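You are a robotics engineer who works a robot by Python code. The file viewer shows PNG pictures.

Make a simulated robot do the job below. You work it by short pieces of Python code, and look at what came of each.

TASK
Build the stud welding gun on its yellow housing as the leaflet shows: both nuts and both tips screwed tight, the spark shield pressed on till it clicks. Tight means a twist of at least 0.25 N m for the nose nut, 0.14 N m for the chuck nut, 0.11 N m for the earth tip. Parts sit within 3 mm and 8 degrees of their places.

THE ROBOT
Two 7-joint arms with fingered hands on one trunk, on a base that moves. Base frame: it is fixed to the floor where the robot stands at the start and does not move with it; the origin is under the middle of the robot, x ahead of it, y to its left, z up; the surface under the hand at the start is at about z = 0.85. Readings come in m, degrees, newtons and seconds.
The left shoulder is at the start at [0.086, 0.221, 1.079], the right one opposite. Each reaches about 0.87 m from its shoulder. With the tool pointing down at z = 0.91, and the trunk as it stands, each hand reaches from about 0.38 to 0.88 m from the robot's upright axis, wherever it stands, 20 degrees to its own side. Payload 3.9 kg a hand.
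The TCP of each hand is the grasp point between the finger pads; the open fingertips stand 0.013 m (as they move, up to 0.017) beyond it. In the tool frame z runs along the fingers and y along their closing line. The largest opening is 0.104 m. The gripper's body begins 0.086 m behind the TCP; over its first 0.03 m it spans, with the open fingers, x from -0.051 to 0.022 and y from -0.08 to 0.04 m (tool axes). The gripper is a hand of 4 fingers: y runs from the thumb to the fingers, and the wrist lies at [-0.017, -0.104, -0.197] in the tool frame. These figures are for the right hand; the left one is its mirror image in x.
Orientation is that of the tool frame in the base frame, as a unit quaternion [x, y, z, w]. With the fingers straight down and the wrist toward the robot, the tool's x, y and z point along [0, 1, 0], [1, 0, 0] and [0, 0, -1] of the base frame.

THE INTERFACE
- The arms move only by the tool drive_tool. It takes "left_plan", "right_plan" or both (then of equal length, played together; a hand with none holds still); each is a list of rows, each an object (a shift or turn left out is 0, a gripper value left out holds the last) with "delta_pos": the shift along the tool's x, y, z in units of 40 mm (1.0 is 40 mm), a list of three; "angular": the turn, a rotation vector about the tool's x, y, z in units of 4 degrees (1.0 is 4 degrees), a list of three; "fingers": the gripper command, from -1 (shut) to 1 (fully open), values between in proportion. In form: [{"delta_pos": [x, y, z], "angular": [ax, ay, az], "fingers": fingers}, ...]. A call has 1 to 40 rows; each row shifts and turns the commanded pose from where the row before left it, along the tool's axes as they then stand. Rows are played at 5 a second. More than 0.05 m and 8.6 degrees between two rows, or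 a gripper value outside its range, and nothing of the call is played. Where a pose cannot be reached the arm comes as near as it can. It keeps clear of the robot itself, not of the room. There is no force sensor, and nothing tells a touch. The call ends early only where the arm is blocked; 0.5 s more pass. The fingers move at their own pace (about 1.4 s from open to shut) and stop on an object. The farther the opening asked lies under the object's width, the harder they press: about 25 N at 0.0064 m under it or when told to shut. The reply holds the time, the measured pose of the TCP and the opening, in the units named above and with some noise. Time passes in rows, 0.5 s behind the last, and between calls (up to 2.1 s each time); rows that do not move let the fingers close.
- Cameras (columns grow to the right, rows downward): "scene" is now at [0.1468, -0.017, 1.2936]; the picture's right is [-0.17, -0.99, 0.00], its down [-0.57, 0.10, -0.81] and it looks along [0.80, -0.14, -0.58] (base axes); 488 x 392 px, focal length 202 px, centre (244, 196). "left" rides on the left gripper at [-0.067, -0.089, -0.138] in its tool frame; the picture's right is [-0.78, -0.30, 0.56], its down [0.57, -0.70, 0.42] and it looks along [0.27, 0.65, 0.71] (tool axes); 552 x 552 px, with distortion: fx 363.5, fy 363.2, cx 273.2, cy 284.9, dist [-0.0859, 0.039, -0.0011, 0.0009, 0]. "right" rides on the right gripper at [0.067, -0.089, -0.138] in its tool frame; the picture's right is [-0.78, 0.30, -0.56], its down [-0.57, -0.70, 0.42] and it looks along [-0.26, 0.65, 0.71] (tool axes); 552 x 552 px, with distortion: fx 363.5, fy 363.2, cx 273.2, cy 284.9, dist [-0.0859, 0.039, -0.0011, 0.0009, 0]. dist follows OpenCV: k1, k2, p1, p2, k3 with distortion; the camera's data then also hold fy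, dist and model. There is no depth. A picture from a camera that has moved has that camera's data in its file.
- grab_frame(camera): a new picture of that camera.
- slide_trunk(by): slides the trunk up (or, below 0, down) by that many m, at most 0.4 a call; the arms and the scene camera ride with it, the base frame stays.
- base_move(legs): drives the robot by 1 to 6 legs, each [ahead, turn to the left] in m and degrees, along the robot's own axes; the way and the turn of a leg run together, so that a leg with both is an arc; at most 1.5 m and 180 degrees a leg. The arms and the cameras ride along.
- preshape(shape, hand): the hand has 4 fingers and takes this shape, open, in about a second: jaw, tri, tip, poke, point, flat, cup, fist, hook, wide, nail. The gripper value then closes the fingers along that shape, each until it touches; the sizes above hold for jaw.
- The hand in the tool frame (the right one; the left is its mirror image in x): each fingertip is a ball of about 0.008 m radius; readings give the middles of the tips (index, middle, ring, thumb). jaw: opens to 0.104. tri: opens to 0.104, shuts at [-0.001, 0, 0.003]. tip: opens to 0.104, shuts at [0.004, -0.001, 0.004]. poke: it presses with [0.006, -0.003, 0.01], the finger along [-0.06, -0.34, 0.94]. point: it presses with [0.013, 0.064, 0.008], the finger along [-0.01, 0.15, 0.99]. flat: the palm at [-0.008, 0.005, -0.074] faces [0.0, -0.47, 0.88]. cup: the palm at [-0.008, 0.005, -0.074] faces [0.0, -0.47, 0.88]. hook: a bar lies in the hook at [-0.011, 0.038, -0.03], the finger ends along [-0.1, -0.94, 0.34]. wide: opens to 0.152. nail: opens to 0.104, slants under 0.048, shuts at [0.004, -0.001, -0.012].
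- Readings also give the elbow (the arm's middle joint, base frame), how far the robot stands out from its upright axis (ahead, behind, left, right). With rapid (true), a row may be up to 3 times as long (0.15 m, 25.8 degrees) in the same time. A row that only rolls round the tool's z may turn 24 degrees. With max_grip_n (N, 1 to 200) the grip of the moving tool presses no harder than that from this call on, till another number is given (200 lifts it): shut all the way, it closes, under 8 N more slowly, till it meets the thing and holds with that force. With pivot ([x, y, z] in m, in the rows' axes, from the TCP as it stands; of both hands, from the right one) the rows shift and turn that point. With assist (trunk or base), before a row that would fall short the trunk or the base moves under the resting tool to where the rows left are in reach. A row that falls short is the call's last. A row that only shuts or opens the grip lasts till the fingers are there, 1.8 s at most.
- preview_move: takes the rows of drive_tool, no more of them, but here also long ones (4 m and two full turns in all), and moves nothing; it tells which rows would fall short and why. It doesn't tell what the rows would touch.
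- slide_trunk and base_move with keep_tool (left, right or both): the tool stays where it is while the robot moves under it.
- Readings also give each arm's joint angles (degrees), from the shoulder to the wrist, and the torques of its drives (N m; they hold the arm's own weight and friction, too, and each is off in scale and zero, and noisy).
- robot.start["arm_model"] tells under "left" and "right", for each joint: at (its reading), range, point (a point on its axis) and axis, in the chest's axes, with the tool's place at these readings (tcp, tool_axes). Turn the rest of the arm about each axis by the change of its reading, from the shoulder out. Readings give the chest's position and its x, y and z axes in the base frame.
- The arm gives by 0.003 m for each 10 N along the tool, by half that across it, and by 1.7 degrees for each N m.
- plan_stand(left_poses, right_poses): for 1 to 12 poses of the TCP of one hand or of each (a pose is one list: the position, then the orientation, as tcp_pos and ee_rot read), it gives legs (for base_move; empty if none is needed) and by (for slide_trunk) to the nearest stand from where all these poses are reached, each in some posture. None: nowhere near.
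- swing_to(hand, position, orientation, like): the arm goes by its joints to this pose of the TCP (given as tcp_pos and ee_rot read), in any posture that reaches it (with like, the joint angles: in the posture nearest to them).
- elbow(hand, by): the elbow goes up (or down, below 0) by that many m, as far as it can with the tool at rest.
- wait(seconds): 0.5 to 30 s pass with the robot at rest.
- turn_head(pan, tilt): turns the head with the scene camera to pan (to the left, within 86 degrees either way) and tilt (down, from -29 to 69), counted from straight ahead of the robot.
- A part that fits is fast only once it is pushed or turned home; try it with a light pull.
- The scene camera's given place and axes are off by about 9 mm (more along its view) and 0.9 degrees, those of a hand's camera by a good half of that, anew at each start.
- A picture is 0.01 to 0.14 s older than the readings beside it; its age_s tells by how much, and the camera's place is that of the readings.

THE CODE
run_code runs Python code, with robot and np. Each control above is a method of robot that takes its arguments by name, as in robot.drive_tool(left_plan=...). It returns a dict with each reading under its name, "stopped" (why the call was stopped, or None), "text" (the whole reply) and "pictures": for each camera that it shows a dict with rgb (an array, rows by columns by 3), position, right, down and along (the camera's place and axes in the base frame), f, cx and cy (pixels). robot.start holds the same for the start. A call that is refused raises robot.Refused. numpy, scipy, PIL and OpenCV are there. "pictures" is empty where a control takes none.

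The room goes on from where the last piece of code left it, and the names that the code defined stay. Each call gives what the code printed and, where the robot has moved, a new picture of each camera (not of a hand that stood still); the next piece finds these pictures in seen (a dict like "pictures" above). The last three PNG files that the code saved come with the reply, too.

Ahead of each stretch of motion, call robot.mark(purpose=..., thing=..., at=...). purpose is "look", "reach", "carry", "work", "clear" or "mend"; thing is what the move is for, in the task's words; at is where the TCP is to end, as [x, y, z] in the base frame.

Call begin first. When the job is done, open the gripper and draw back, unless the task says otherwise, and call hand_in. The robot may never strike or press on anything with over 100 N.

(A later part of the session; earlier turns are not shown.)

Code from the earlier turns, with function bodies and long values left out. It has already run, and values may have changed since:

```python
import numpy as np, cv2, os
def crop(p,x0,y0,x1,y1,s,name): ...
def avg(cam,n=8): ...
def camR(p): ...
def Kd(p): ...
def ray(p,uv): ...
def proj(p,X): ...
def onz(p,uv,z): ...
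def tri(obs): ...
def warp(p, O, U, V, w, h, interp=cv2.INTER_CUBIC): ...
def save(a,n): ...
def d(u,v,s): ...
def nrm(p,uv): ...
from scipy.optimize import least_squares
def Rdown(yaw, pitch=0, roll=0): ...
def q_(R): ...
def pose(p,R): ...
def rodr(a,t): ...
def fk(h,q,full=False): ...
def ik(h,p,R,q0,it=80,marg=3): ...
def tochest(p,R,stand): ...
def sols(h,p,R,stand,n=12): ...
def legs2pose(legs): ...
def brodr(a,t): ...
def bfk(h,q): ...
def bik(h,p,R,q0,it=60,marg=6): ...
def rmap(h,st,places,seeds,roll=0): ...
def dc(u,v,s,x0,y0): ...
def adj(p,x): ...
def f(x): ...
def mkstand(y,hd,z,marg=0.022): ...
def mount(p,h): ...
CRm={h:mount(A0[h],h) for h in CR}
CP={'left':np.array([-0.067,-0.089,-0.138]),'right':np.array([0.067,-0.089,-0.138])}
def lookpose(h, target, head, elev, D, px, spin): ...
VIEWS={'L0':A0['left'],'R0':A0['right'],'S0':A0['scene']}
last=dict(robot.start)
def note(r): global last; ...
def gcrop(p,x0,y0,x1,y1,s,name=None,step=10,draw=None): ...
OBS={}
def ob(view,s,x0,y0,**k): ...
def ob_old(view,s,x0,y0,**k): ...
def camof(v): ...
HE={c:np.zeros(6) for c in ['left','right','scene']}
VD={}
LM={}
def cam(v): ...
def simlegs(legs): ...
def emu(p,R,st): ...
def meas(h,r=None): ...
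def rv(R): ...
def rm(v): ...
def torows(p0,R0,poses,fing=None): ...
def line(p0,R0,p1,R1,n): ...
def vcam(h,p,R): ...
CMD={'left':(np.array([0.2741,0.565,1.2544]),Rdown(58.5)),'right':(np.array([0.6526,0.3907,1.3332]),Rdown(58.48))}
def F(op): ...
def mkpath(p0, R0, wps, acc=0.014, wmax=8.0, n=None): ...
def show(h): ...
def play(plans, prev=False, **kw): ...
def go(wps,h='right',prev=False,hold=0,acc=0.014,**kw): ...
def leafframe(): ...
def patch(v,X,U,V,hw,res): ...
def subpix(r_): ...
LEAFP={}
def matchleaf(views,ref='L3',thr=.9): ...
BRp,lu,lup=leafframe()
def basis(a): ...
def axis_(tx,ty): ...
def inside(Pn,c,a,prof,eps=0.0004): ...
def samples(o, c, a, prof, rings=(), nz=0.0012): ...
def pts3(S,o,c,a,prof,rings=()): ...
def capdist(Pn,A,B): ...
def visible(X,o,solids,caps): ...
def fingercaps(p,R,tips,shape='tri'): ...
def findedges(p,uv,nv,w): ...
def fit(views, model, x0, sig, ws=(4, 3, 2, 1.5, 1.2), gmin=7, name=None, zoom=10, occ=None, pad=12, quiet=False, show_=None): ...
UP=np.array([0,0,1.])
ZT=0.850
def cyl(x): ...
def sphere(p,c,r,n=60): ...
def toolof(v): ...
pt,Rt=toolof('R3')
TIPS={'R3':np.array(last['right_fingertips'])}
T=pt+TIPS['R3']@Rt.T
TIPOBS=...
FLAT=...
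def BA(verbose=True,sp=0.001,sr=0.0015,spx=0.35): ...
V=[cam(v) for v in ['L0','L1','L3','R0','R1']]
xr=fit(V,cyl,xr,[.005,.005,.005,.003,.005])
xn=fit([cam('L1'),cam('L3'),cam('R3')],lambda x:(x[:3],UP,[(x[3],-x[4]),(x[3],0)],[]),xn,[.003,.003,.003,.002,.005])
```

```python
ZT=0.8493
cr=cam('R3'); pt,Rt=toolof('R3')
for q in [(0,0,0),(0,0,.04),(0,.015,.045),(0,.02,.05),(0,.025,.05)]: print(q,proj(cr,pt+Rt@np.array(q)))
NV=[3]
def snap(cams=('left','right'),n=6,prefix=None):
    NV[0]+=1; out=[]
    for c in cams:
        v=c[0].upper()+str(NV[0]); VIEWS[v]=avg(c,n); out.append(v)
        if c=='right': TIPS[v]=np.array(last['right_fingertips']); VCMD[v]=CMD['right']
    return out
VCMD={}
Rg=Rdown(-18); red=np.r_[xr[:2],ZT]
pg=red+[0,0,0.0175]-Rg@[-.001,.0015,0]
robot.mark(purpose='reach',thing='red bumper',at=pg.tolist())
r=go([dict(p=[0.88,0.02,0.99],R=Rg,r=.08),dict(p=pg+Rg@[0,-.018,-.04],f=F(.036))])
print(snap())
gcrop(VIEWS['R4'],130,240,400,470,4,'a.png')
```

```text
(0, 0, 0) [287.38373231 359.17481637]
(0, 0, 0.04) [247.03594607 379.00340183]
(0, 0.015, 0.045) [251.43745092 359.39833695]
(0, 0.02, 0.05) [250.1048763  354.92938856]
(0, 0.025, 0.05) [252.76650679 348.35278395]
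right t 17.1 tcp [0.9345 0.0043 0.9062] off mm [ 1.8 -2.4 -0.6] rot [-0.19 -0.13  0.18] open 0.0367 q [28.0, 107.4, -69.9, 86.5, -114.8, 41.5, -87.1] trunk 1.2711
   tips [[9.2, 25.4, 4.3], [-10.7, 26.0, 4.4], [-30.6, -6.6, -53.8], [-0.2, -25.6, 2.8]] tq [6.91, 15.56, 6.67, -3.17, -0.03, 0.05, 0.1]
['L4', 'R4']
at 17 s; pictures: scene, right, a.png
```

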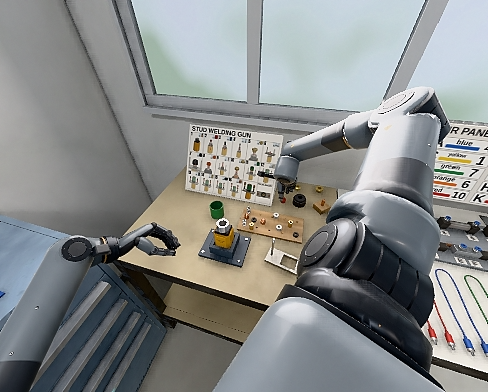

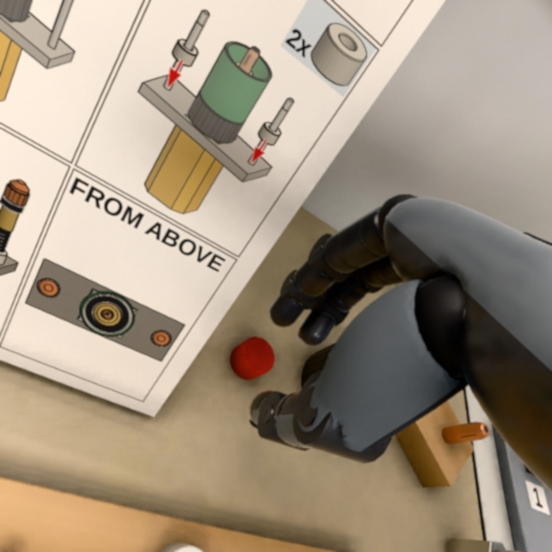

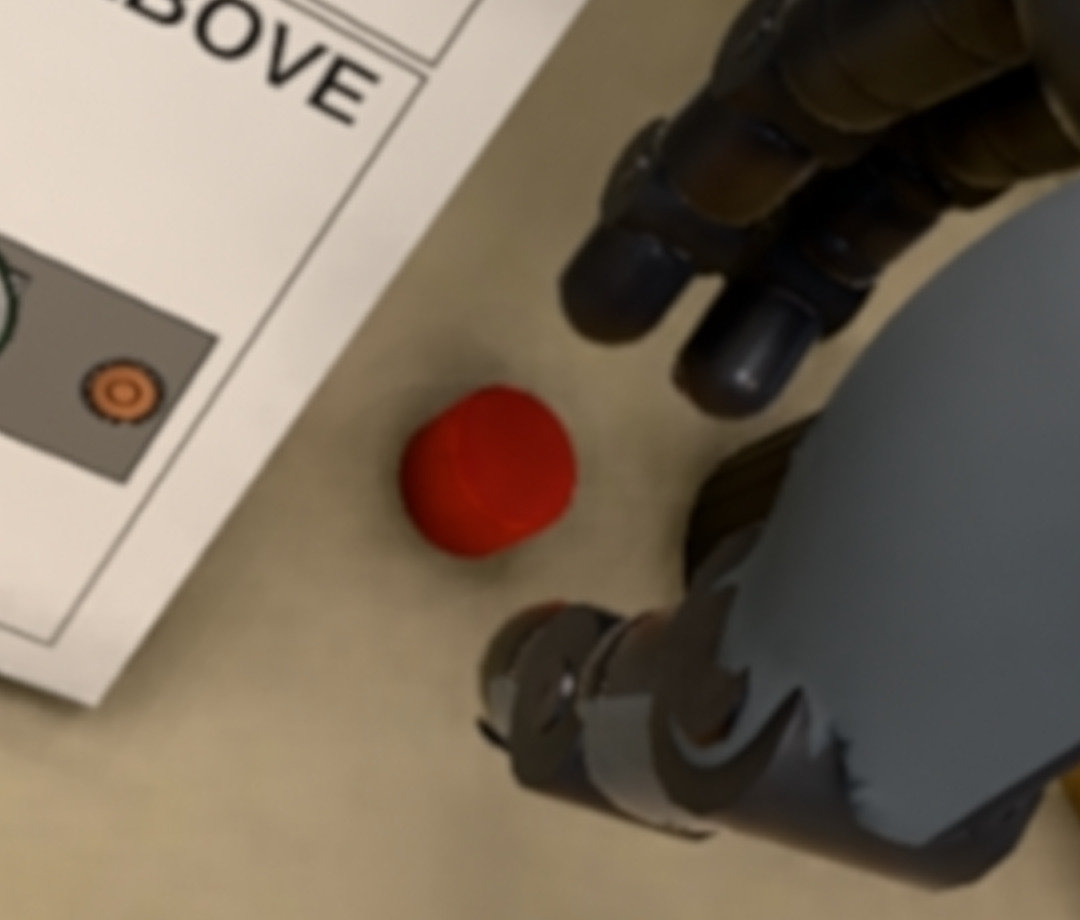

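```python
def gray(p): return p['rgbf'].mean(2).astype(np.float32)
REFN=[n for n in OBS if 'L3' in OBS[n] and n in LM and (n.startswith('lf') or n in('sFR','pn1','pn2','leafBR','leafTR','boardBL'))]
REFX={n:LM[n] for n in REFN}
for k_,uv in enumerate([(281,352),(412,381),(386,345),(317,345),(347,316)]):
    REFX['st%d'%k_]=onz(cam('L3'),np.array(uv,float),[.86,.862,.895,.895,.92][k_])
def trackleft(v,ref='L3',quiet=False):
    c0=cam(ref); I0=gray(VIEWS[ref]); I1=gray(VIEWS[v]); X=[];U=[]
    for n,Xn in REFX.items():
        u=proj(c0,Xn); hw=8; m=4
        if u.min()<hw+m+1 or u.max()>550-hw-m: continue
        def pt_(I,h): 
            g=np.arange(-h*3,h*3+1)/3; gx,gy=np.meshgrid(g+u[0],g+u[1]); return cv2.remap(I,gx.astype(np.float32),gy.astype(np.float32),cv2.INTER_CUBIC)
        r_=cv2.matchTemplate(pt_(I1,hw+m),pt_(I0,hw),cv2.TM_CCOEFF_NORMED); s=subpix(r_)
        if s is None or s[2]<.96: continue
        X.append(Xn); U.append(u+(np.array(s[:2])-m*3)/3)
    X=np.array(X); U=np.array(U)
    f=lambda x: np.r_[((proj(adj(c0,x),X)-U)/.08).ravel(),x/np.r_[[.0007]*3,[.002]*3]]
    s=least_squares(f,np.zeros(6),loss='soft_l1',x_scale=1e-3); c=adj(c0,s.x)
    q=dict(VIEWS[v]); 
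    for k in ('position','right','down','along'): q[k]=c[k]
    if not quiet: print('left drift',len(X),np.round(s.x[:3]*1e3,2),np.round(np.degrees(s.x[3:]),3),'px at nose',np.round(proj(c,xn[:3])-proj(c0,xn[:3]),2),'rms',np.round(np.sqrt(((proj(c,X)-U)**2).mean()),2))
    return q
cl=trackleft('L4')
def rcam(v,p=None,R=None):
    # right view placed at a given tool pose (default: as reported)
    if p is None: return cam(v)
    q=dict(VIEWS[v]); q['position']=p+R@CP['right']; q['right'],q['down'],q['along']=(R@CRm['right']).T
    return adj(q,HE['right'])
pt,Rt=toolof('R4'); print('from camera',np.round((pt-CMD['right'][0])*1e3,1),np.round(np.degrees(rv(Rt@CMD['right'][1].T)),2))
x=fit([cam('R4')],cyl,np.r_[xr[:2],ZT,.011,.017],[.003,.003,0,.002,.003],name='a.png')
print('in tool',np.round(Rt.T@(x[:3]-pt)*1e3,1))
T=pt+TIPS['R4']@Rt.T
gcrop(cl,320,140,420,230,9,'b.png',draw=[(sphere(cl,T[i],.0073),(0,255,255)) for i in (0,1,3)])
```

```text
left drift 26 [0.38 0.2  0.45] [-0.016 -0.129 -0.021] px at nose [ 0.55 -0.4 ] rms 0.09
from camera [ 0.6 -1.5 -2.1] [-0.24 -0.14  0.17]
x [949.98, -1.39, 849.3, 11.42, 14.77] sd [0.09, 0.1, 0.0, 0.06, 0.27] [(95, 0.07)]
in tool [-1.  17.6 55.5]
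at 17 s; pictures: a.png, b.png
```

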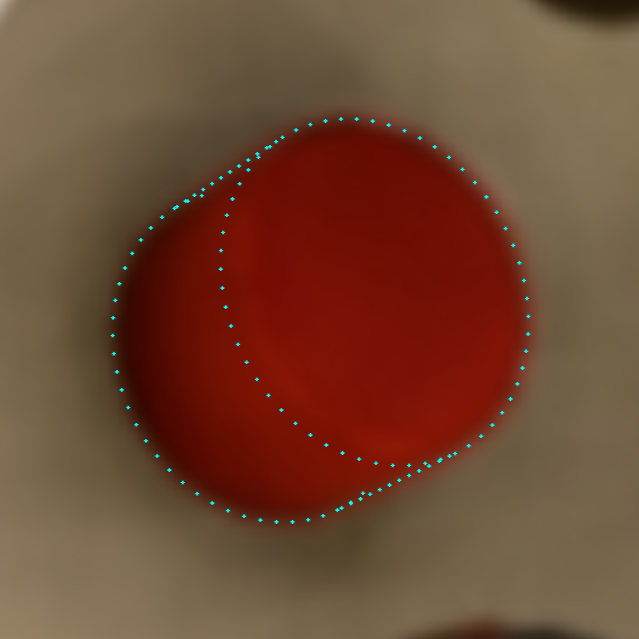

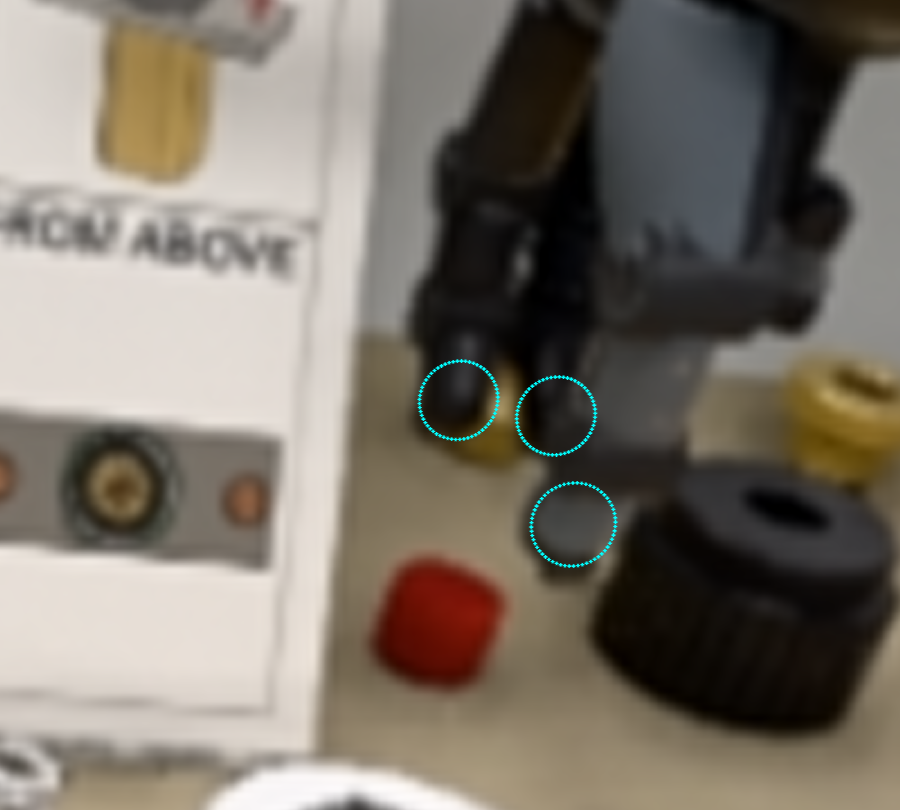

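```python
def grip(n,f=-1,rows=1):
    r=note(robot.drive_tool(right_plan=[{'fingers':f}]*rows,max_grip_n=n)); show('right'); return r
pg2=pg+Rg@[-.0003,-.0008,0.0]
r=go([dict(p=pg2+[0,0,.02],r=.015,v=.025),dict(p=pg2,v=.012)])
r=grip(10)
vl,vr=snap(); gcrop(VIEWS[vr],210,270,370,430,5,'a.png'); gcrop(VIEWS[vl],330,160,410,240,9,'b.png')
```

```text
right t 18.4 tcp [9.497e-01 1.000e-04 8.681e-01] off mm [ 0.7 -1.   1.3] rot [-0.07  0.09  0.18] open 0.0367 q [26.7, 100.3, -70.7, 78.0, -115.8, 38.4, -88.4] trunk 1.2711
   tips [[9.2, 25.4, 4.3], [-10.7, 26.0, 4.4], [-30.6, -6.6, -53.8], [-0.2, -25.6, 2.8]] tq [7.1, 15.95, 5.96, -3.37, 0.0, -0.08, 0.13]
right t 19.9 tcp [9.497e-01 3.000e-04 8.685e-01] off mm [ 0.7 -0.8  1.7] rot [0.09 0.07 0.18] open 0.017 q [26.7, 100.4, -70.7, 78.1, -115.9, 38.5, -88.3] trunk 1.2711
   tips [[7.5, 14.3, 3.9], [-11.0, 14.6, 4.3], [-30.0, -7.3, -55.0], [0.1, -18.8, 3.7]] tq [7.08, 15.49, 5.96, -3.23, 0.0, -0.04, 0.09]
at 20 s; pictures: scene, right, a.png, b.png
```

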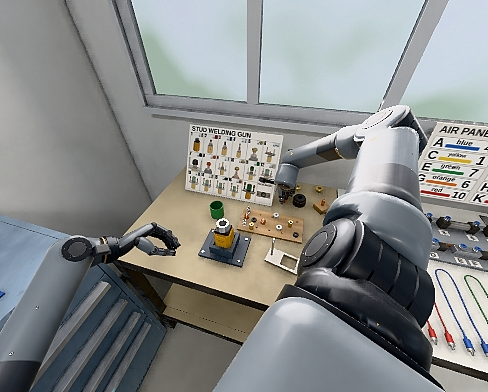

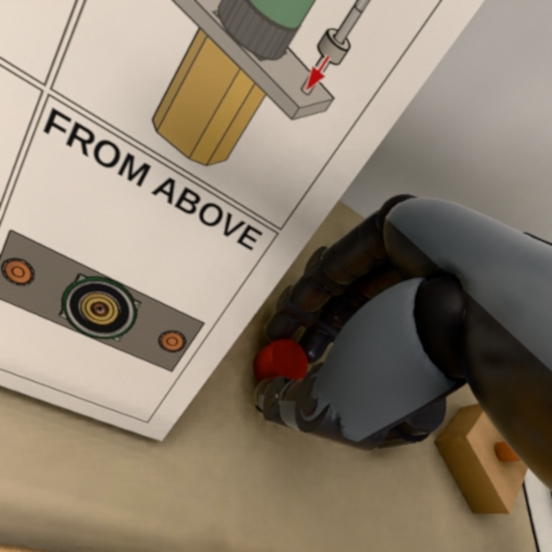

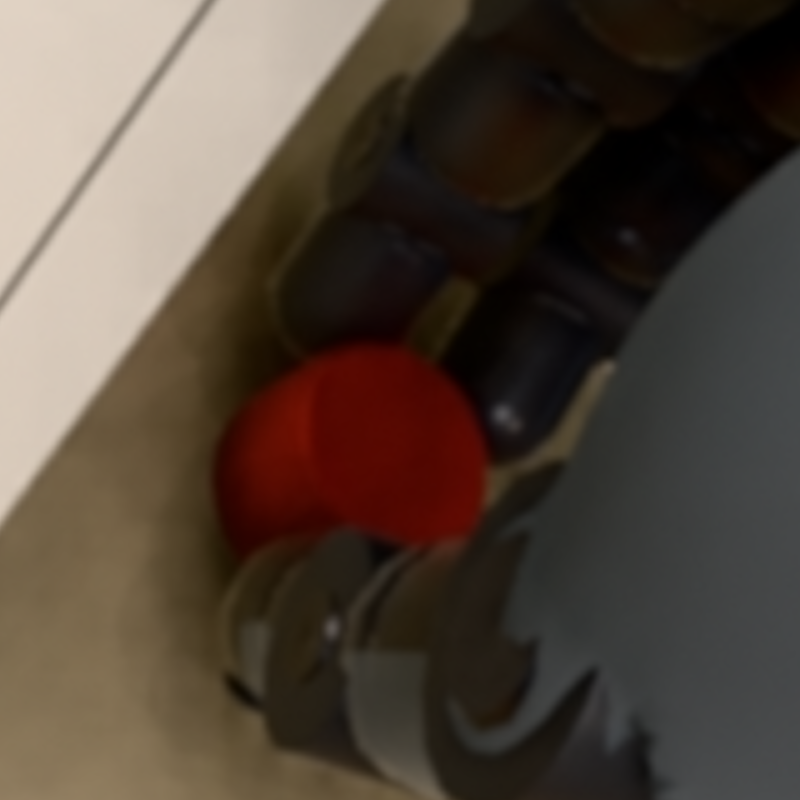

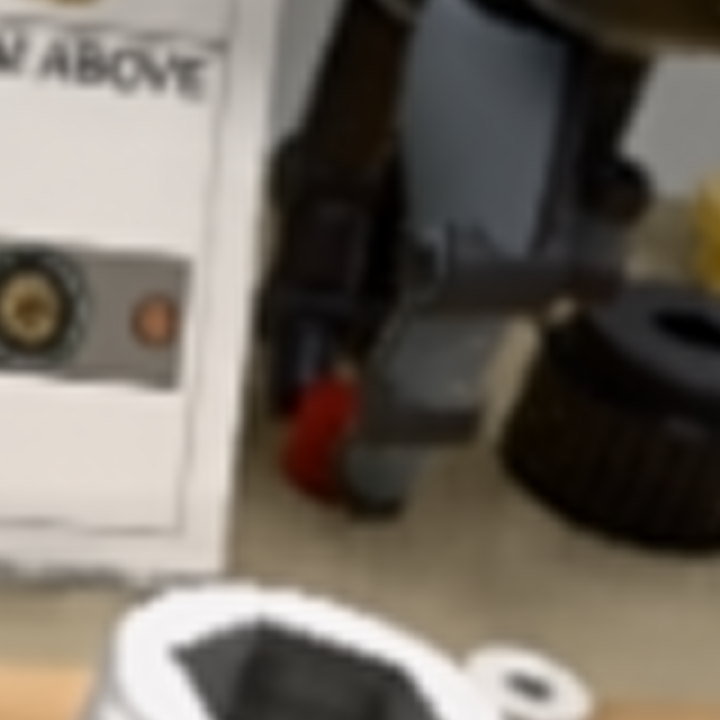

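```python
def circ3(T=None):
    T=np.array(last['right_fingertips'] if T is None else T)[[0,1,3]]
    A=2*(T[1:,:2]-T[0,:2]); b=(T[1:,:2]**2).sum(1)-(T[0,:2]**2).sum(); c=np.linalg.solve(A,b)
    return np.r_[c,T[:,2].mean()],np.linalg.norm(T[0,:2]-c)
print(circ3())
BORE=xn[:3].copy()
Rh=Rdown(45); off=np.r_[circ3()[0][:2],0.019]
ph=BORE+[0,0,.008]-Rh@off
robot.mark(purpose='carry',thing='red bumper',at=(ph-[0,0,.012]).tolist())
p0=CMD['right'][0]
r=go([dict(p=p0+[0,0,.04],r=.025,v=.025),dict(p=[0.86,0.04,1.02],R=Rdown(0),r=.07),dict(p=ph+[0,0,.03],R=Rh,r=.025),dict(p=ph,v=.015)])
vl,vr=snap(); gcrop(VIEWS[vr],190,260,370,440,5,'a.png'); gcrop(VIEWS[vl],310,150,430,290,7,'b.png')
```

```text
(array([-0.00199978, -0.00095337,  0.00396667]), np.float64(0.017969731346736902))
right t 23.3 tcp [0.683  0.2136 1.0118] off mm [ 0.4  0.3 -1. ] rot [ 0.04  0.11 -0.03] open 0.0153 q [37.6, 120.1, -55.9, 131.7, -115.8, 37.9, -114.6] trunk 1.27
   tips [[7.6, 14.5, 3.9], [-10.6, 13.1, 2.5], [-28.9, -4.0, -64.0], [-0.2, -18.3, 3.1]] tq [6.16, 8.51, 6.52, -2.27, 0.21, -0.36, 0.11]
at 23 s; pictures: scene, right, a.png, b.png
```

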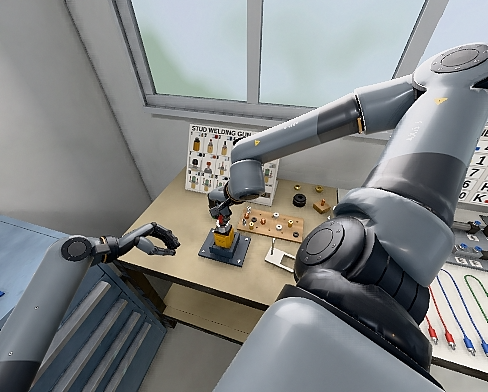

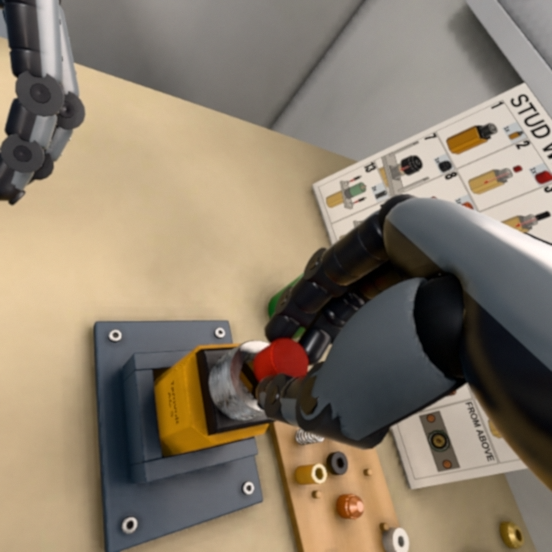

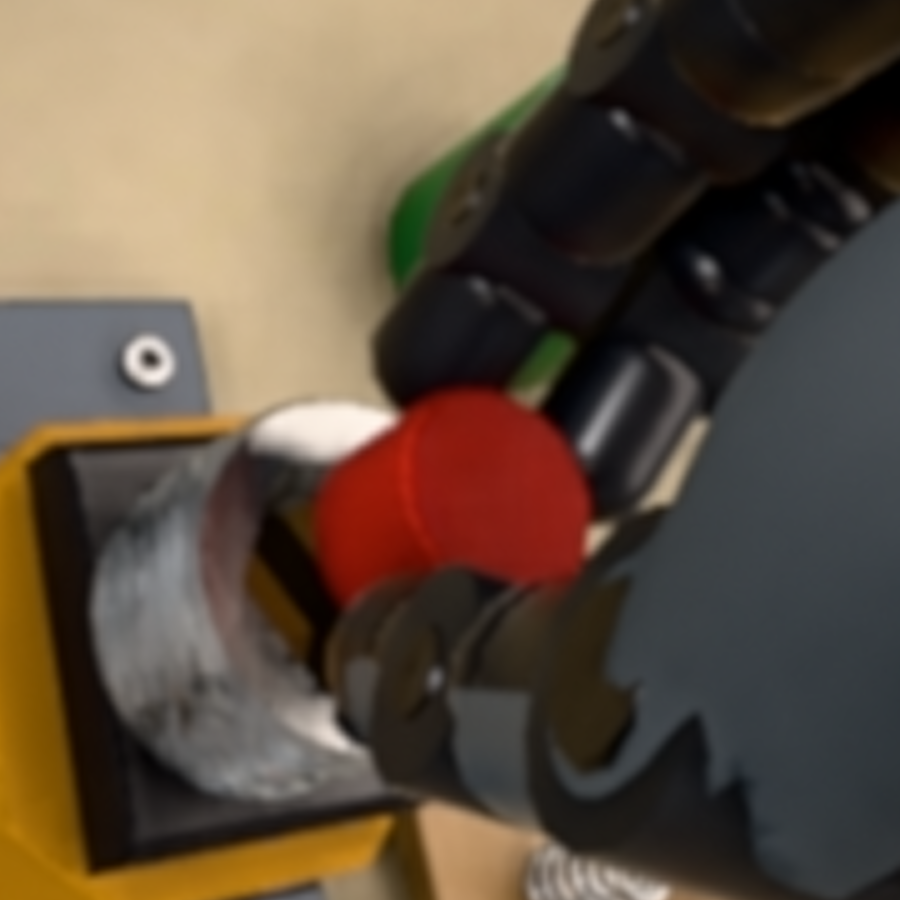

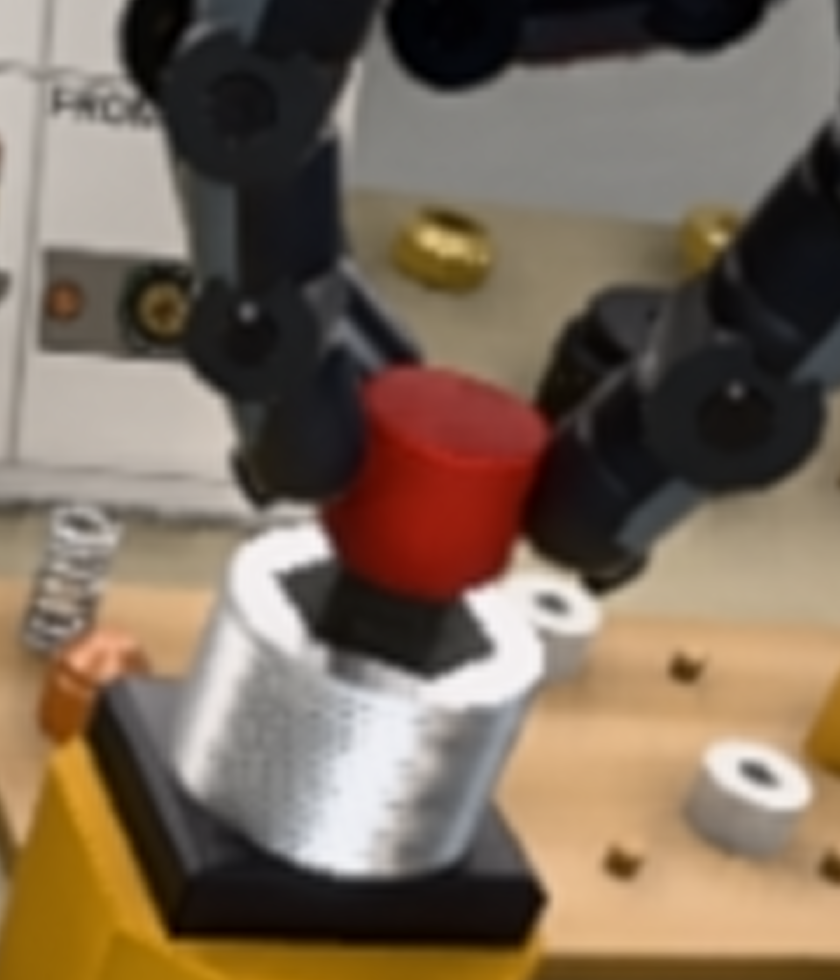

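```python
EX=np.array([1.,0,0]); EY=np.array([0,1.,0])
def occmask(v):
    m=np.zeros((552,552),np.uint8)
    cv2.fillPoly(m,[np.array([[552,225],[400,188],[315,235],[260,310],[240,420],[380,470],[470,400],[552,500]])],1); return m
def screwc(p,X):
    # dark socket centre of a bright screw head
    x=fit([p],lambda x:(np.r_[x[:2],X[2]],UP,[(.0015,-.0002,0),(.0015,0,0)],[(x[2],0),(x[3],0)]),np.r_[X[:2],.0047,.0022],[.002,.002,.0005,.0005],ws=(3,2,1.2,1),quiet=True)
    return proj(p,np.r_[x[:2],X[2]]),x
def matchpt(p,X,ref,U=EX,V=EY,hw=.007,m=.003,res=.00025,thr=.75):
    def pa(c,h):
        n=int(round(2*h/res))+1; return cv2.GaussianBlur(warp(c,X-U*h+V*h,U*res,-V*res,n,n).astype(np.float32).mean(2),(0,0),1.5)
    c=np.array([proj(p,X+U*a*(hw+m)+V*b*(hw+m)) for a in(-1,1) for b in(-1,1)])
    if c.min()<2 or c.max()>549 or (X-p['position'])@p['along']<.05: return None
    r_=cv2.matchTemplate(pa(p,hw+m),pa(ref,hw),cv2.TM_CCOEFF_NORMED); s=subpix(r_)
    if s is None or s[2]<thr: return None
    c0=(r_.shape[0]-1)/2; return proj(p,X+U*(s[0]-c0)*res-V*(s[1]-c0)*res)
def blob(p,X,rad=.0047):
    # ring template for a screw head
    res=.0002; h=.009; n=int(2*h/res)+1; c=proj(p,X)
    if c.min()<12 or c.max()>540 or (X-p['position'])@p['along']<.05: return None
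    I=warp(p,X-EX*h+EY*h,EX*res,-EY*res,n,n).astype(np.float32).mean(2)
    g=np.arange(-22,23)*res; rr=np.hypot(*np.meshgrid(g,g)); T=cv2.GaussianBlur(((rr>.0021)).astype(np.float32),(0,0),3); M=(rr<.0038).astype(np.float32)
    T=(T-(T*M).sum()/M.sum())*M
    r_=cv2.matchTemplate(I,T,cv2.TM_CCORR)/np.abs(T).sum(); s=subpix(r_)
    if s is None or s[2]<12: return None
    c0=(r_.shape[0]-1)/2; return proj(p,X+EX*(s[0]-c0)*res-EY*(s[1]-c0)*res)
def findlm(v,p=None):
    p=p or cam(v); o={}; mk=occmask(v) if v[0]=='R' else np.zeros((552,552),np.uint8)
    def free(X,rad):
        u=proj(p,X+rad*np.array([[1,1,0],[1,-1,0],[-1,1,1],[-1,-1,-1],[0,0,0.]])); u=np.clip(u,0,551).astype(int); return not mk[u[:,1],u[:,0]].any()
    for n in ['sFR','sBR','sFL','sBL']:
        if free(LM[n],.005):
            u=blob(p,LM[n]); 
            if u is not None: o[n]=u
    for n in LEAFP:
        if n in LM and free(LM[n],.02):
            ref=cam('R3') if 'R3' in OBS[n] else cam('L3')
            u=matchpt(p,LM[n],ref,lu,lup,.026,.004,.0005,.88)
            if u is not None: o[n]=u+0
    return o
def locate(v,quiet=False,extra=None):
    c0=cam(v); o=findlm(v); o.update(extra or {}); X=np.array([LM[n] for n in o]).reshape(-1,3); U=np.array(list(o.values())).reshape(-1,2)
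    if len(o)==0: print('no landmarks'); return c0
    f=lambda x: np.r_[((proj(adj(c0,x),X)-U)/.2).ravel(),x/np.r_[[.001]*3,[.0015]*3]]
    s=least_squares(f,np.zeros(6),loss='cauchy',f_scale=2,x_scale=1e-3); c=adj(c0,s.x)
    if not quiet: print('locate',v,np.round(s.x[:3]*1e3,2),np.round(np.degrees(s.x[3:]),2),{n:np.round(e,1).tolist() for n,e in zip(o,proj(c,X)-U)})
    return c
print(vl,vr)
for v in ['L0','L1','L3','R3']:
    o=findlm(v)
    for n in ['sFR','sBR','sFL','sBL']:
        if n in o and v in OBS[n]: print(v,n,np.round(o[n]-OBS[n][v],2)); OBS[n][v]=o[n]
for v in ['R4','R5','R6']:
    o=findlm(v); print(v,list(o))
    for n in o: OBS[n][v]=o[n]
BA(False)
```

```text
L6 R6
L0 sFR [-0.14 -0.37]
L0 sBR [-0.28 -0.11]
L0 sFL [-0.47 -0.06]
L1 sFR [-0.01 -0.07]
L1 sBR [-0.11 -0.31]
L1 sFL [-0.25  0.01]
L1 sBL [ 0.08 -0.05]
L3 sFR [ 0.42 -0.29]
R3 sFR [ 0.2  -0.26]
R3 sBR [ 0.19 -0.17]
R3 sBL [ 0.07 -0.14]
R4 ['lf00']
R5 []
R6 ['sFR', 'sBR', 'sFL', 'sBL', 'lf42', 'lf51', 'lf52']
left [-2.9 -4.3 -3.4] [0.09 0.13 0.16] sd [1.  1.  1.1] [0.09 0.1  0.09]
right [-2.3 -1.8 -0.7] [-0.1  -0.73  0.86] sd [0.4 0.4 0.7] [0.09 0.09 0.08]
L0 rms 0.49 [-0.9 -1.3  0. ] [ 0.06 -0.01 -0.02] [('boardFR', [-0.8, -0.8]), ('pFL', [-1.3, -0.7])]
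L1 rms 0.34 [ 0.4 -0.7 -0. ] [-0.01  0.01 -0.03] [('leafTR', [0.0, -1.0])]
L3 rms 0.48 [ 0.3  1.7 -0.2] [-0.04  0.02  0.06] [('orange', [1.4, 0.8]), ('hx1', [1.0, 0.7]), ('hx2', [1.1, 0.7])]
R0 rms 0.35 [-0.4 -0.1 -0.7] [ 0.02  0.03 -0.03] []
R1 rms 0.30 [0.5 0.5 0.3] [-0.04 -0.03 -0.02] []
R2 rms 0.12 [-0.3  0.3  0.1] [-0.01 -0.02  0.02] []
R3 rms 0.34 [-0.2  0.  -0.6] [ 0.05 -0.05 -0.01] [('boardFL', [1.3, 0.4])]
R4 rms 0.03 [-0.2 -0.6 -0. ] [ 0.01 -0.    0.01] []
R6 rms 0.10 [ 0.1 -0.3  0.7] [-0.03  0.03  0.1 ] []
tips [[0.3, -0.1], [-0.1, -0.1], [-0.2, 0.2], [-0.4, 0.4], [0.6, -0.2]]
at 23 s; pictures: none, as the robot has not moved
```

```python
REFX={n:(LM[n] if n in LM else X) for n,X in REFX.items()}
def toolfrom(c):
    # tool pose from a located right camera
    Rn=camR(c)@rm(HE['right'][3:]).T; o=c['position']-Rn@HE['right'][:3]; R=Rn@CRm['right'].T; return o-R@CP['right'],R
cl=trackleft(vl); cr=cam(vr); pt,Rt=toolfrom(cr); caps=fingercaps(pt,Rt,TIPS[vr])
print('tool-cmd',np.round((pt-CMD['right'][0])*1e3,2),np.round(np.degrees(rv(Rt@CMD['right'][1].T)),2))
nose=lambda x:(x[:3],UP,[(x[3],-x[4]),(x[3],0)],[])
xn=fit([cam('L1'),cam('L3'),cam('R3')],nose,xn,[.003,.003,.003,.002,.005])
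def heldm(prof,rings=(),zref=0.0):
    def m(x):
        a=axis_(x[3],x[4]); return x[:3]-a*zref,a,prof,list(rings)
    return m
def redm(x):
    a=axis_(x[3],x[4]); r_,h=x[5:7]; return x[:3],a,[(r_-.0008,0),(r_,.0008,0),(r_,h-.0008,0),(r_-.0008,h)],[]
x0=np.r_[pt+Rt@np.r_[circ3()[0][:2],.019],0,0,.0113,.018]
x=fit([cl,cr],redm,x0,[.002,.002,.003,.05,.05,.001,.003],occ=[([],caps)]*2,name='a.png')
print('offset to bore mm',np.round((x[:3]-xn[:3])*1e3,2),'tilt',np.degrees(x[3:5]),'in tool',np.round(Rt.T@(x[:3]-pt)*1e3,1))
c,a,prof,_=redm(x)
x2=fit([cl,cr],nose,xn,[.002,.002,0,0,0],occ=[([(c,a,prof,-.001)],caps)]*2,name='b.png')
```

```text
left drift 24 [0.34 0.23 0.58] [-0.007 -0.138 -0.02 ] px at nose [ 0.7 -0.4] rms 0.11
tool-cmd [-0.11 -1.45 -0.94] [ 0.2   0.03 -0.03]
x [682.79, 210.63, 986.1, 19.16, 24.89] sd [0.06, 0.04, 0.11, 0.03, 0.17] [(135, 0.27), (135, 0.23), (134, 0.2)]
x [683.24, 210.75, 995.43, -33.76, 43.95, 11.34, 17.3] sd [0.34, 0.21, 0.19, 17.64, 19.46, 0.25, 0.25] [(47, 0.12), (16, 0.16)]
offset to bore mm [0.45 0.13 9.34] tilt [-1.9343419   2.51839065] in tool [-1.3 -0.3 16.4]
x [682.81, 210.56, 986.1, 19.16, 24.89] sd [0.09, 0.07, 0.0, 0.0, 0.0] [(120, 0.14), (67, 0.58)]
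at 23 s; pictures: a.png, b.png
```

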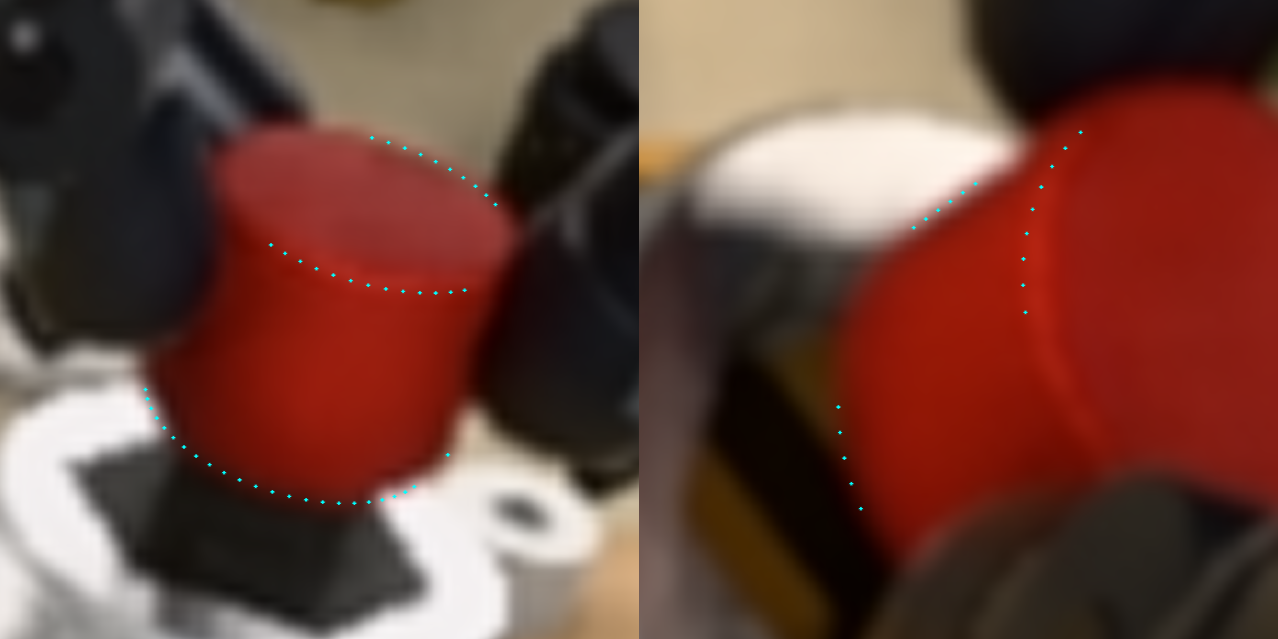

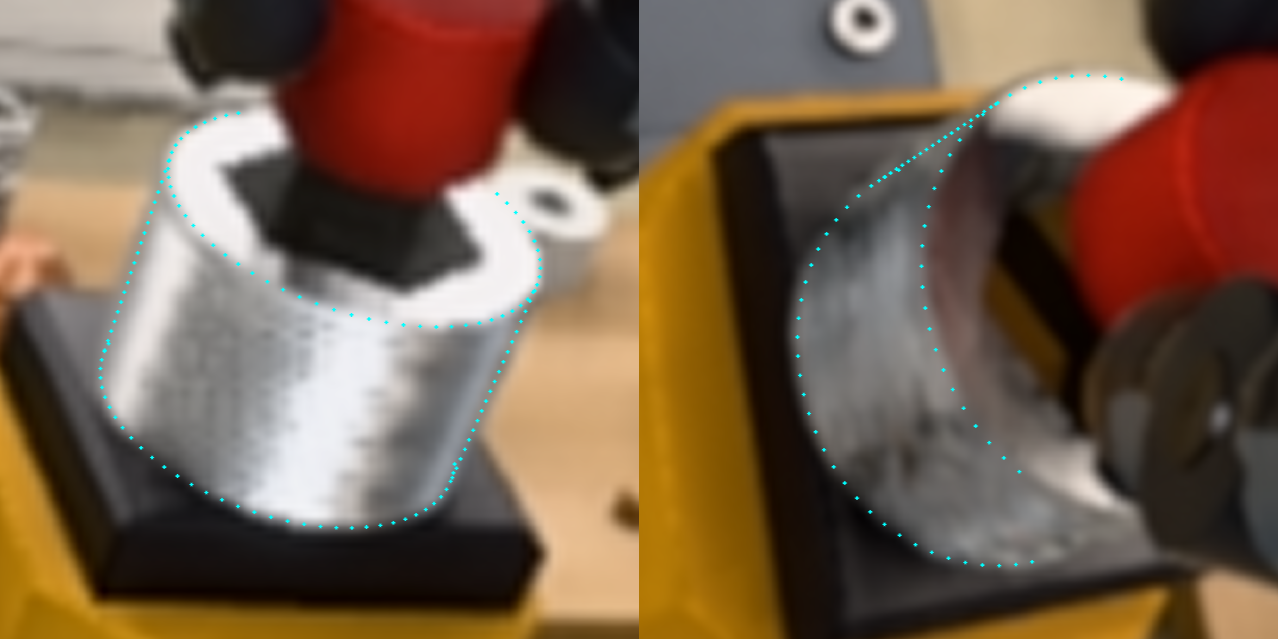

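```python
def fingercaps(p,R,tips,shape='tri'):
    T=np.array(tips); caps=[]
    for i in ([0,1] if shape in('tri','jaw') else [0]):
        t=T[i]; k=t+[0,.008,-.019]; k2=t+[0,.015,-.044]; caps+=[(t,t,.0072),(t,k,.0068),(k+[-.004,0,0],k+[.004,0,0],.0075),(k,k2,.0095),(k2,np.array([t[0],.025,-.09]),.012),(t+[0,.005,.006],t+[0,.006,0],.004)]
    t=T[3]; k=t+[0,-.010,-.021]; k2=np.array([0,t[1]*.5-.030,-.052]); caps+=[(t,t,.0078),(t,k,.0078),(k+[-.006,0,0],k+[.006,0,0],.0098),(k,k2,.011),(k2+[-.006,0,0],k2+[.006,0,0],.014),(k2,np.array([0,-.035,-.1]),.019),(t+[0,-.005,.007],t+[0,-.006,0],.005)]
    return [(p+R@A,p+R@B+1e-9,r_) for A,B,r_ in caps]
caps=fingercaps(pt,Rt,TIPS[vr])
x=fit([cl,cr],redm,x,[.002,.002,.003,.05,.05,.001,.003],ws=(2,1.5,1.2),occ=[([],caps)]*2,name='c.png')
e=x[:3]-xn[:3]; print(e,np.degrees(x[3:5]))
p1=CMD['right'][0]-np.r_[e[:2]+x[3:5]*.002,e[2]+.004]
r=go(dict(p=p1,v=.007))
vl,vr=snap(); gcrop(VIEWS[vr],190,260,370,440,5,'a.png'); gcrop(VIEWS[vl],310,170,430,290,7,'b.png')
```

```text
x [683.57, 210.71, 995.44, -29.86, 59.47, 11.52, 17.29] sd [0.17, 0.15, 0.16, 12.64, 12.12, 0.09, 0.21] [(78, 0.22), (56, 0.22)]
[7.83400472e-04 7.95141286e-05 9.34495370e-03] [-1.7106701   3.40728194]
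right t 24.3 tcp [0.6822 0.2119 1.0016] off mm [ 0.3 -1.2  2.2] rot [ 0.04  0.11 -0.03] open 0.0153 q [36.7, 118.3, -56.5, 131.3, -119.4, 37.9, -112.2] trunk 1.2701
   tips [[7.6, 14.5, 3.9], [-10.6, 13.1, 2.5], [-28.9, -4.0, -64.0], [-0.2, -18.3, 3.1]] tq [5.46, 7.67, 5.77, -0.91, 0.47, -0.22, 0.04]
at 24 s; pictures: scene, right, c.png, a.png, b.png
```

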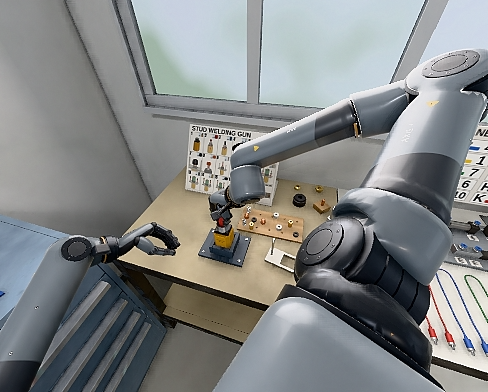

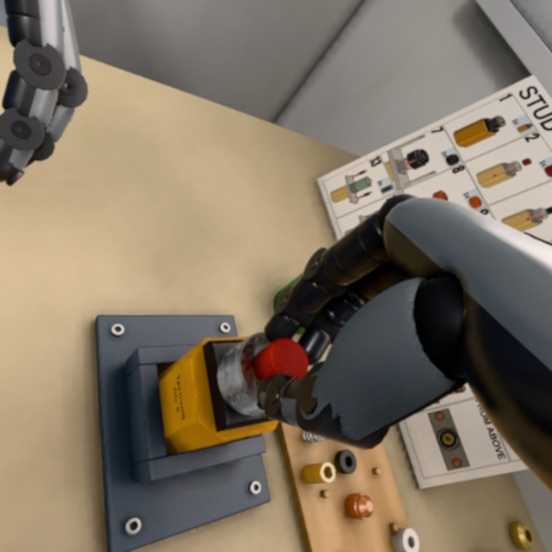

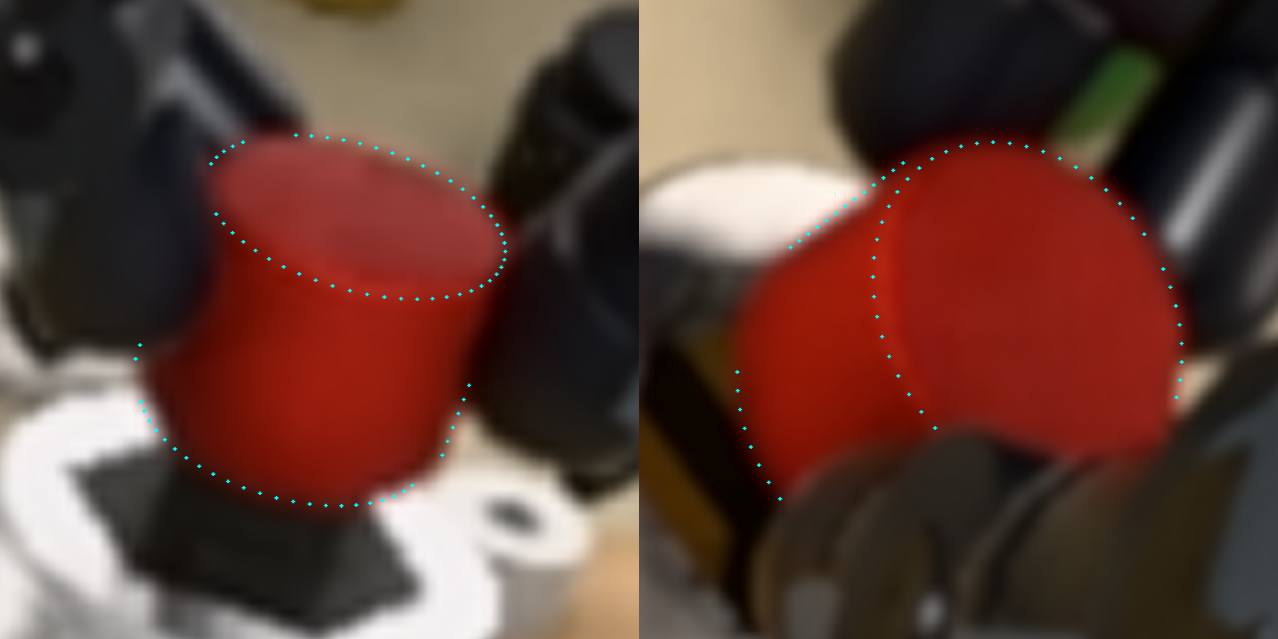

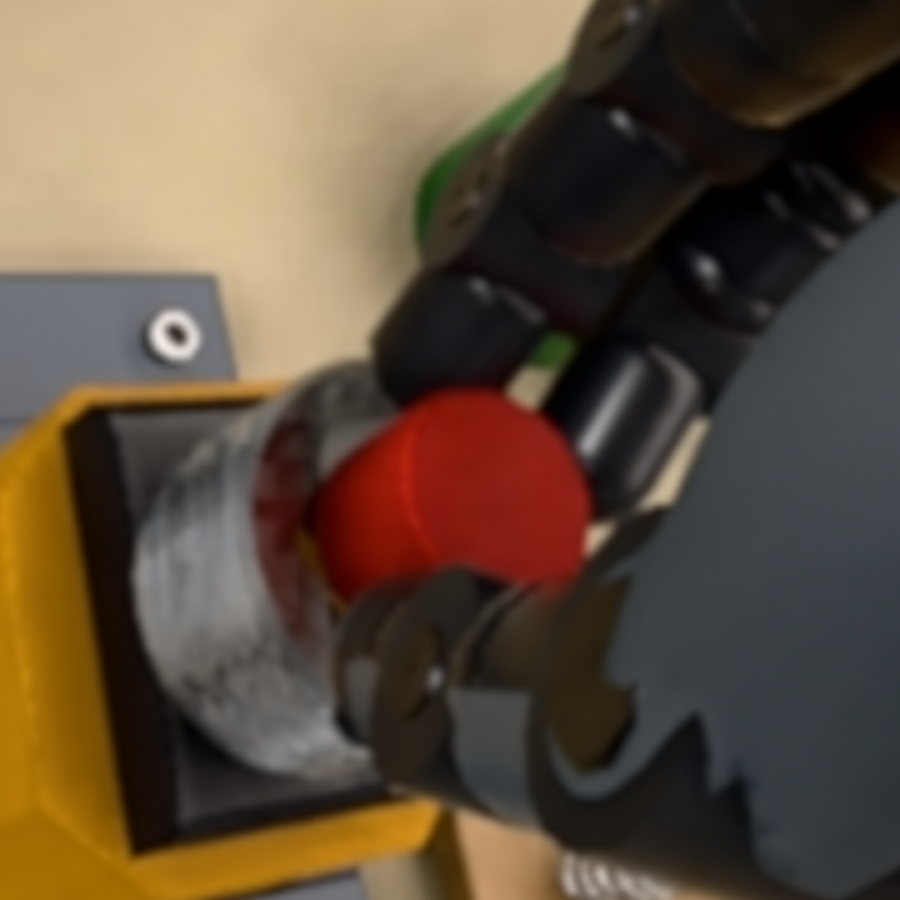

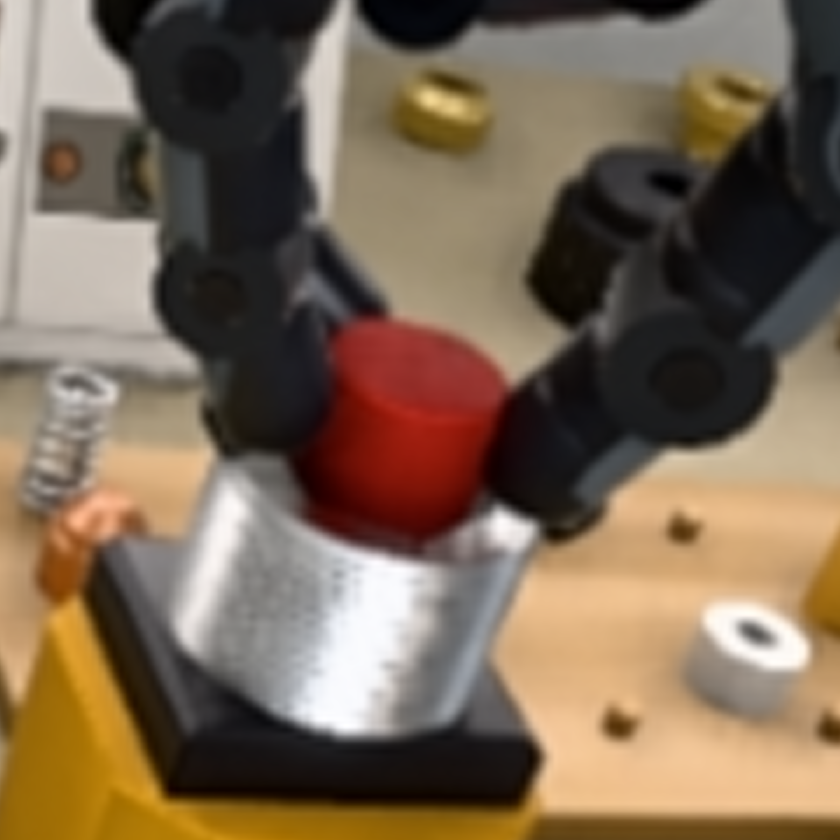

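```python
def stereo(vl,vr,quiet=False,shape='tri'):
    cl=trackleft(vl,quiet=quiet); cr=locate(vr,quiet=quiet); pt,Rt=toolfrom(cr)
    print('tool-cmd',np.round((pt-VCMD[vr][0])*1e3,2),np.round(np.degrees(rv(Rt@VCMD[vr][1].T)),2))
    return cl,cr,pt,Rt,fingercaps(pt,Rt,TIPS[vr],shape)
xin=Rt.T@(x[:3]-pt)
cl,cr,pt,Rt,caps=stereo(vl,vr)
NOSES=(xn[:3],UP,[(.0192,-.025),(.0192,0)],.0003)
x=fit([cl,cr],redm,np.r_[pt+Rt@xin,x[3:]],[.002,.002,.003,.05,.05,0,0],ws=(2,1.5,1.2),occ=[([NOSES],caps)]*2,name='a.png')
print(np.round((x[:3]-xn[:3])*1e3,2),np.degrees(x[3:5]),xin,Rt.T@(x[:3]-pt))
```

```text
left drift 23 [0.63 0.34 0.16] [ 0.013 -0.132 -0.005] px at nose [ 0.17 -0.36] rms 0.07
locate R7 [ 0.18 -0.09 -1.55] [ 0.07  0.07 -0.  ] {'sFR': [-0.0, 0.0], 'sBR': [-0.0, -0.0], 'sFL': [0.0, 0.0], 'sBL': [0.0, 0.0], 'lf42': [-0.1, 0.0], 'lf51': [0.0, -0.0], 'lf52': [0.1, -0.1]}
tool-cmd [ 0.92 -1.94 -0.04] [ 0.29 -0.08 -0.07]
x [684.08, 210.12, 982.86, -37.58, 50.46, 11.52, 17.29] sd [0.24, 0.15, 0.13, 15.24, 12.2, 0.0, 0.0] [(51, 0.18), (43, 0.19)]
[ 1.29 -0.51 -3.24] [-2.1531335   2.89106121] [-1.58594622e-03 -5.30684799e-05  1.63985615e-02] [-0.00166284  0.00012709  0.01653248]
at 24 s; pictures: a.png
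```

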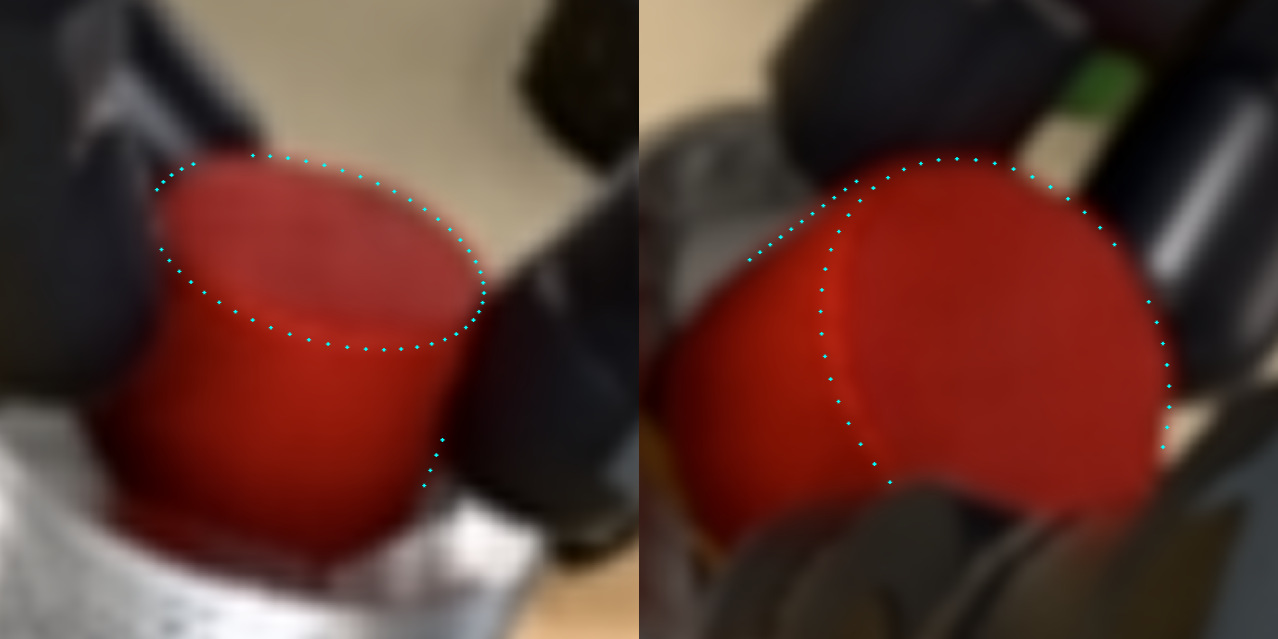

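```python
vl,vr=snap(); cl,cr,pt,Rt,caps=stereo(vl,vr)
x=fit([cl,cr],redm,x,[.002,.002,.003,.05,.05,0,0],ws=(2,1.5,1.2),occ=[([NOSES],caps)]*2)
print(np.round((x[:3]-xn[:3])*1e3,2))
robot.mark(purpose='clear',thing='red bumper',at=CMD['right'][0].tolist())
r=note(robot.drive_tool(right_plan=[{'fingers':F(.036)}])); show('right')
vl,vr=snap(); gcrop(VIEWS[vr],190,260,370,440,5,'a.png'); gcrop(VIEWS[vl],310,170,430,290,7,'b.png')
```

```text
left drift 24 [0.63 0.24 0.12] [ 0.003 -0.131 -0.006] px at nose [ 0.16 -0.3 ] rms 0.08
locate R8 [ 0.18 -0.09 -1.55] [ 0.07  0.07 -0.  ] {'sFR': [-0.0, 0.0], 'sBR': [-0.0, -0.0], 'sFL': [0.0, 0.0], 'sBL': [0.0, 0.0], 'lf42': [-0.1, 0.0], 'lf51': [0.0, -0.0], 'lf52': [0.1, -0.1]}
tool-cmd [ 0.91 -1.94 -0.04] [ 0.29 -0.08 -0.07]
x [684.02, 210.13, 982.93, -37.87, 50.42, 11.52, 17.29] sd [0.23, 0.15, 0.13, 14.7, 12.26, 0.0, 0.0] [(51, 0.15), (46, 0.17)]
[ 1.23 -0.49 -3.16]
right t 25.7 tcp [0.6819 0.2112 0.9982] off mm [ 0.  -1.9 -1.2] rot [ 0.04  0.11 -0.03] open 0.0358 q [36.6, 118.2, -56.5, 131.4, -119.6, 38.1, -112.1] trunk 1.27
   tips [[9.0, 25.1, 4.3], [-11.2, 26.5, 3.8], [-29.2, -7.1, -54.9], [-0.3, -27.4, 3.2]] tq [6.67, 9.15, 6.82, -1.82, 0.31, -0.32, 0.06]
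at 26 s; pictures: scene, right, a.png, b.png
```

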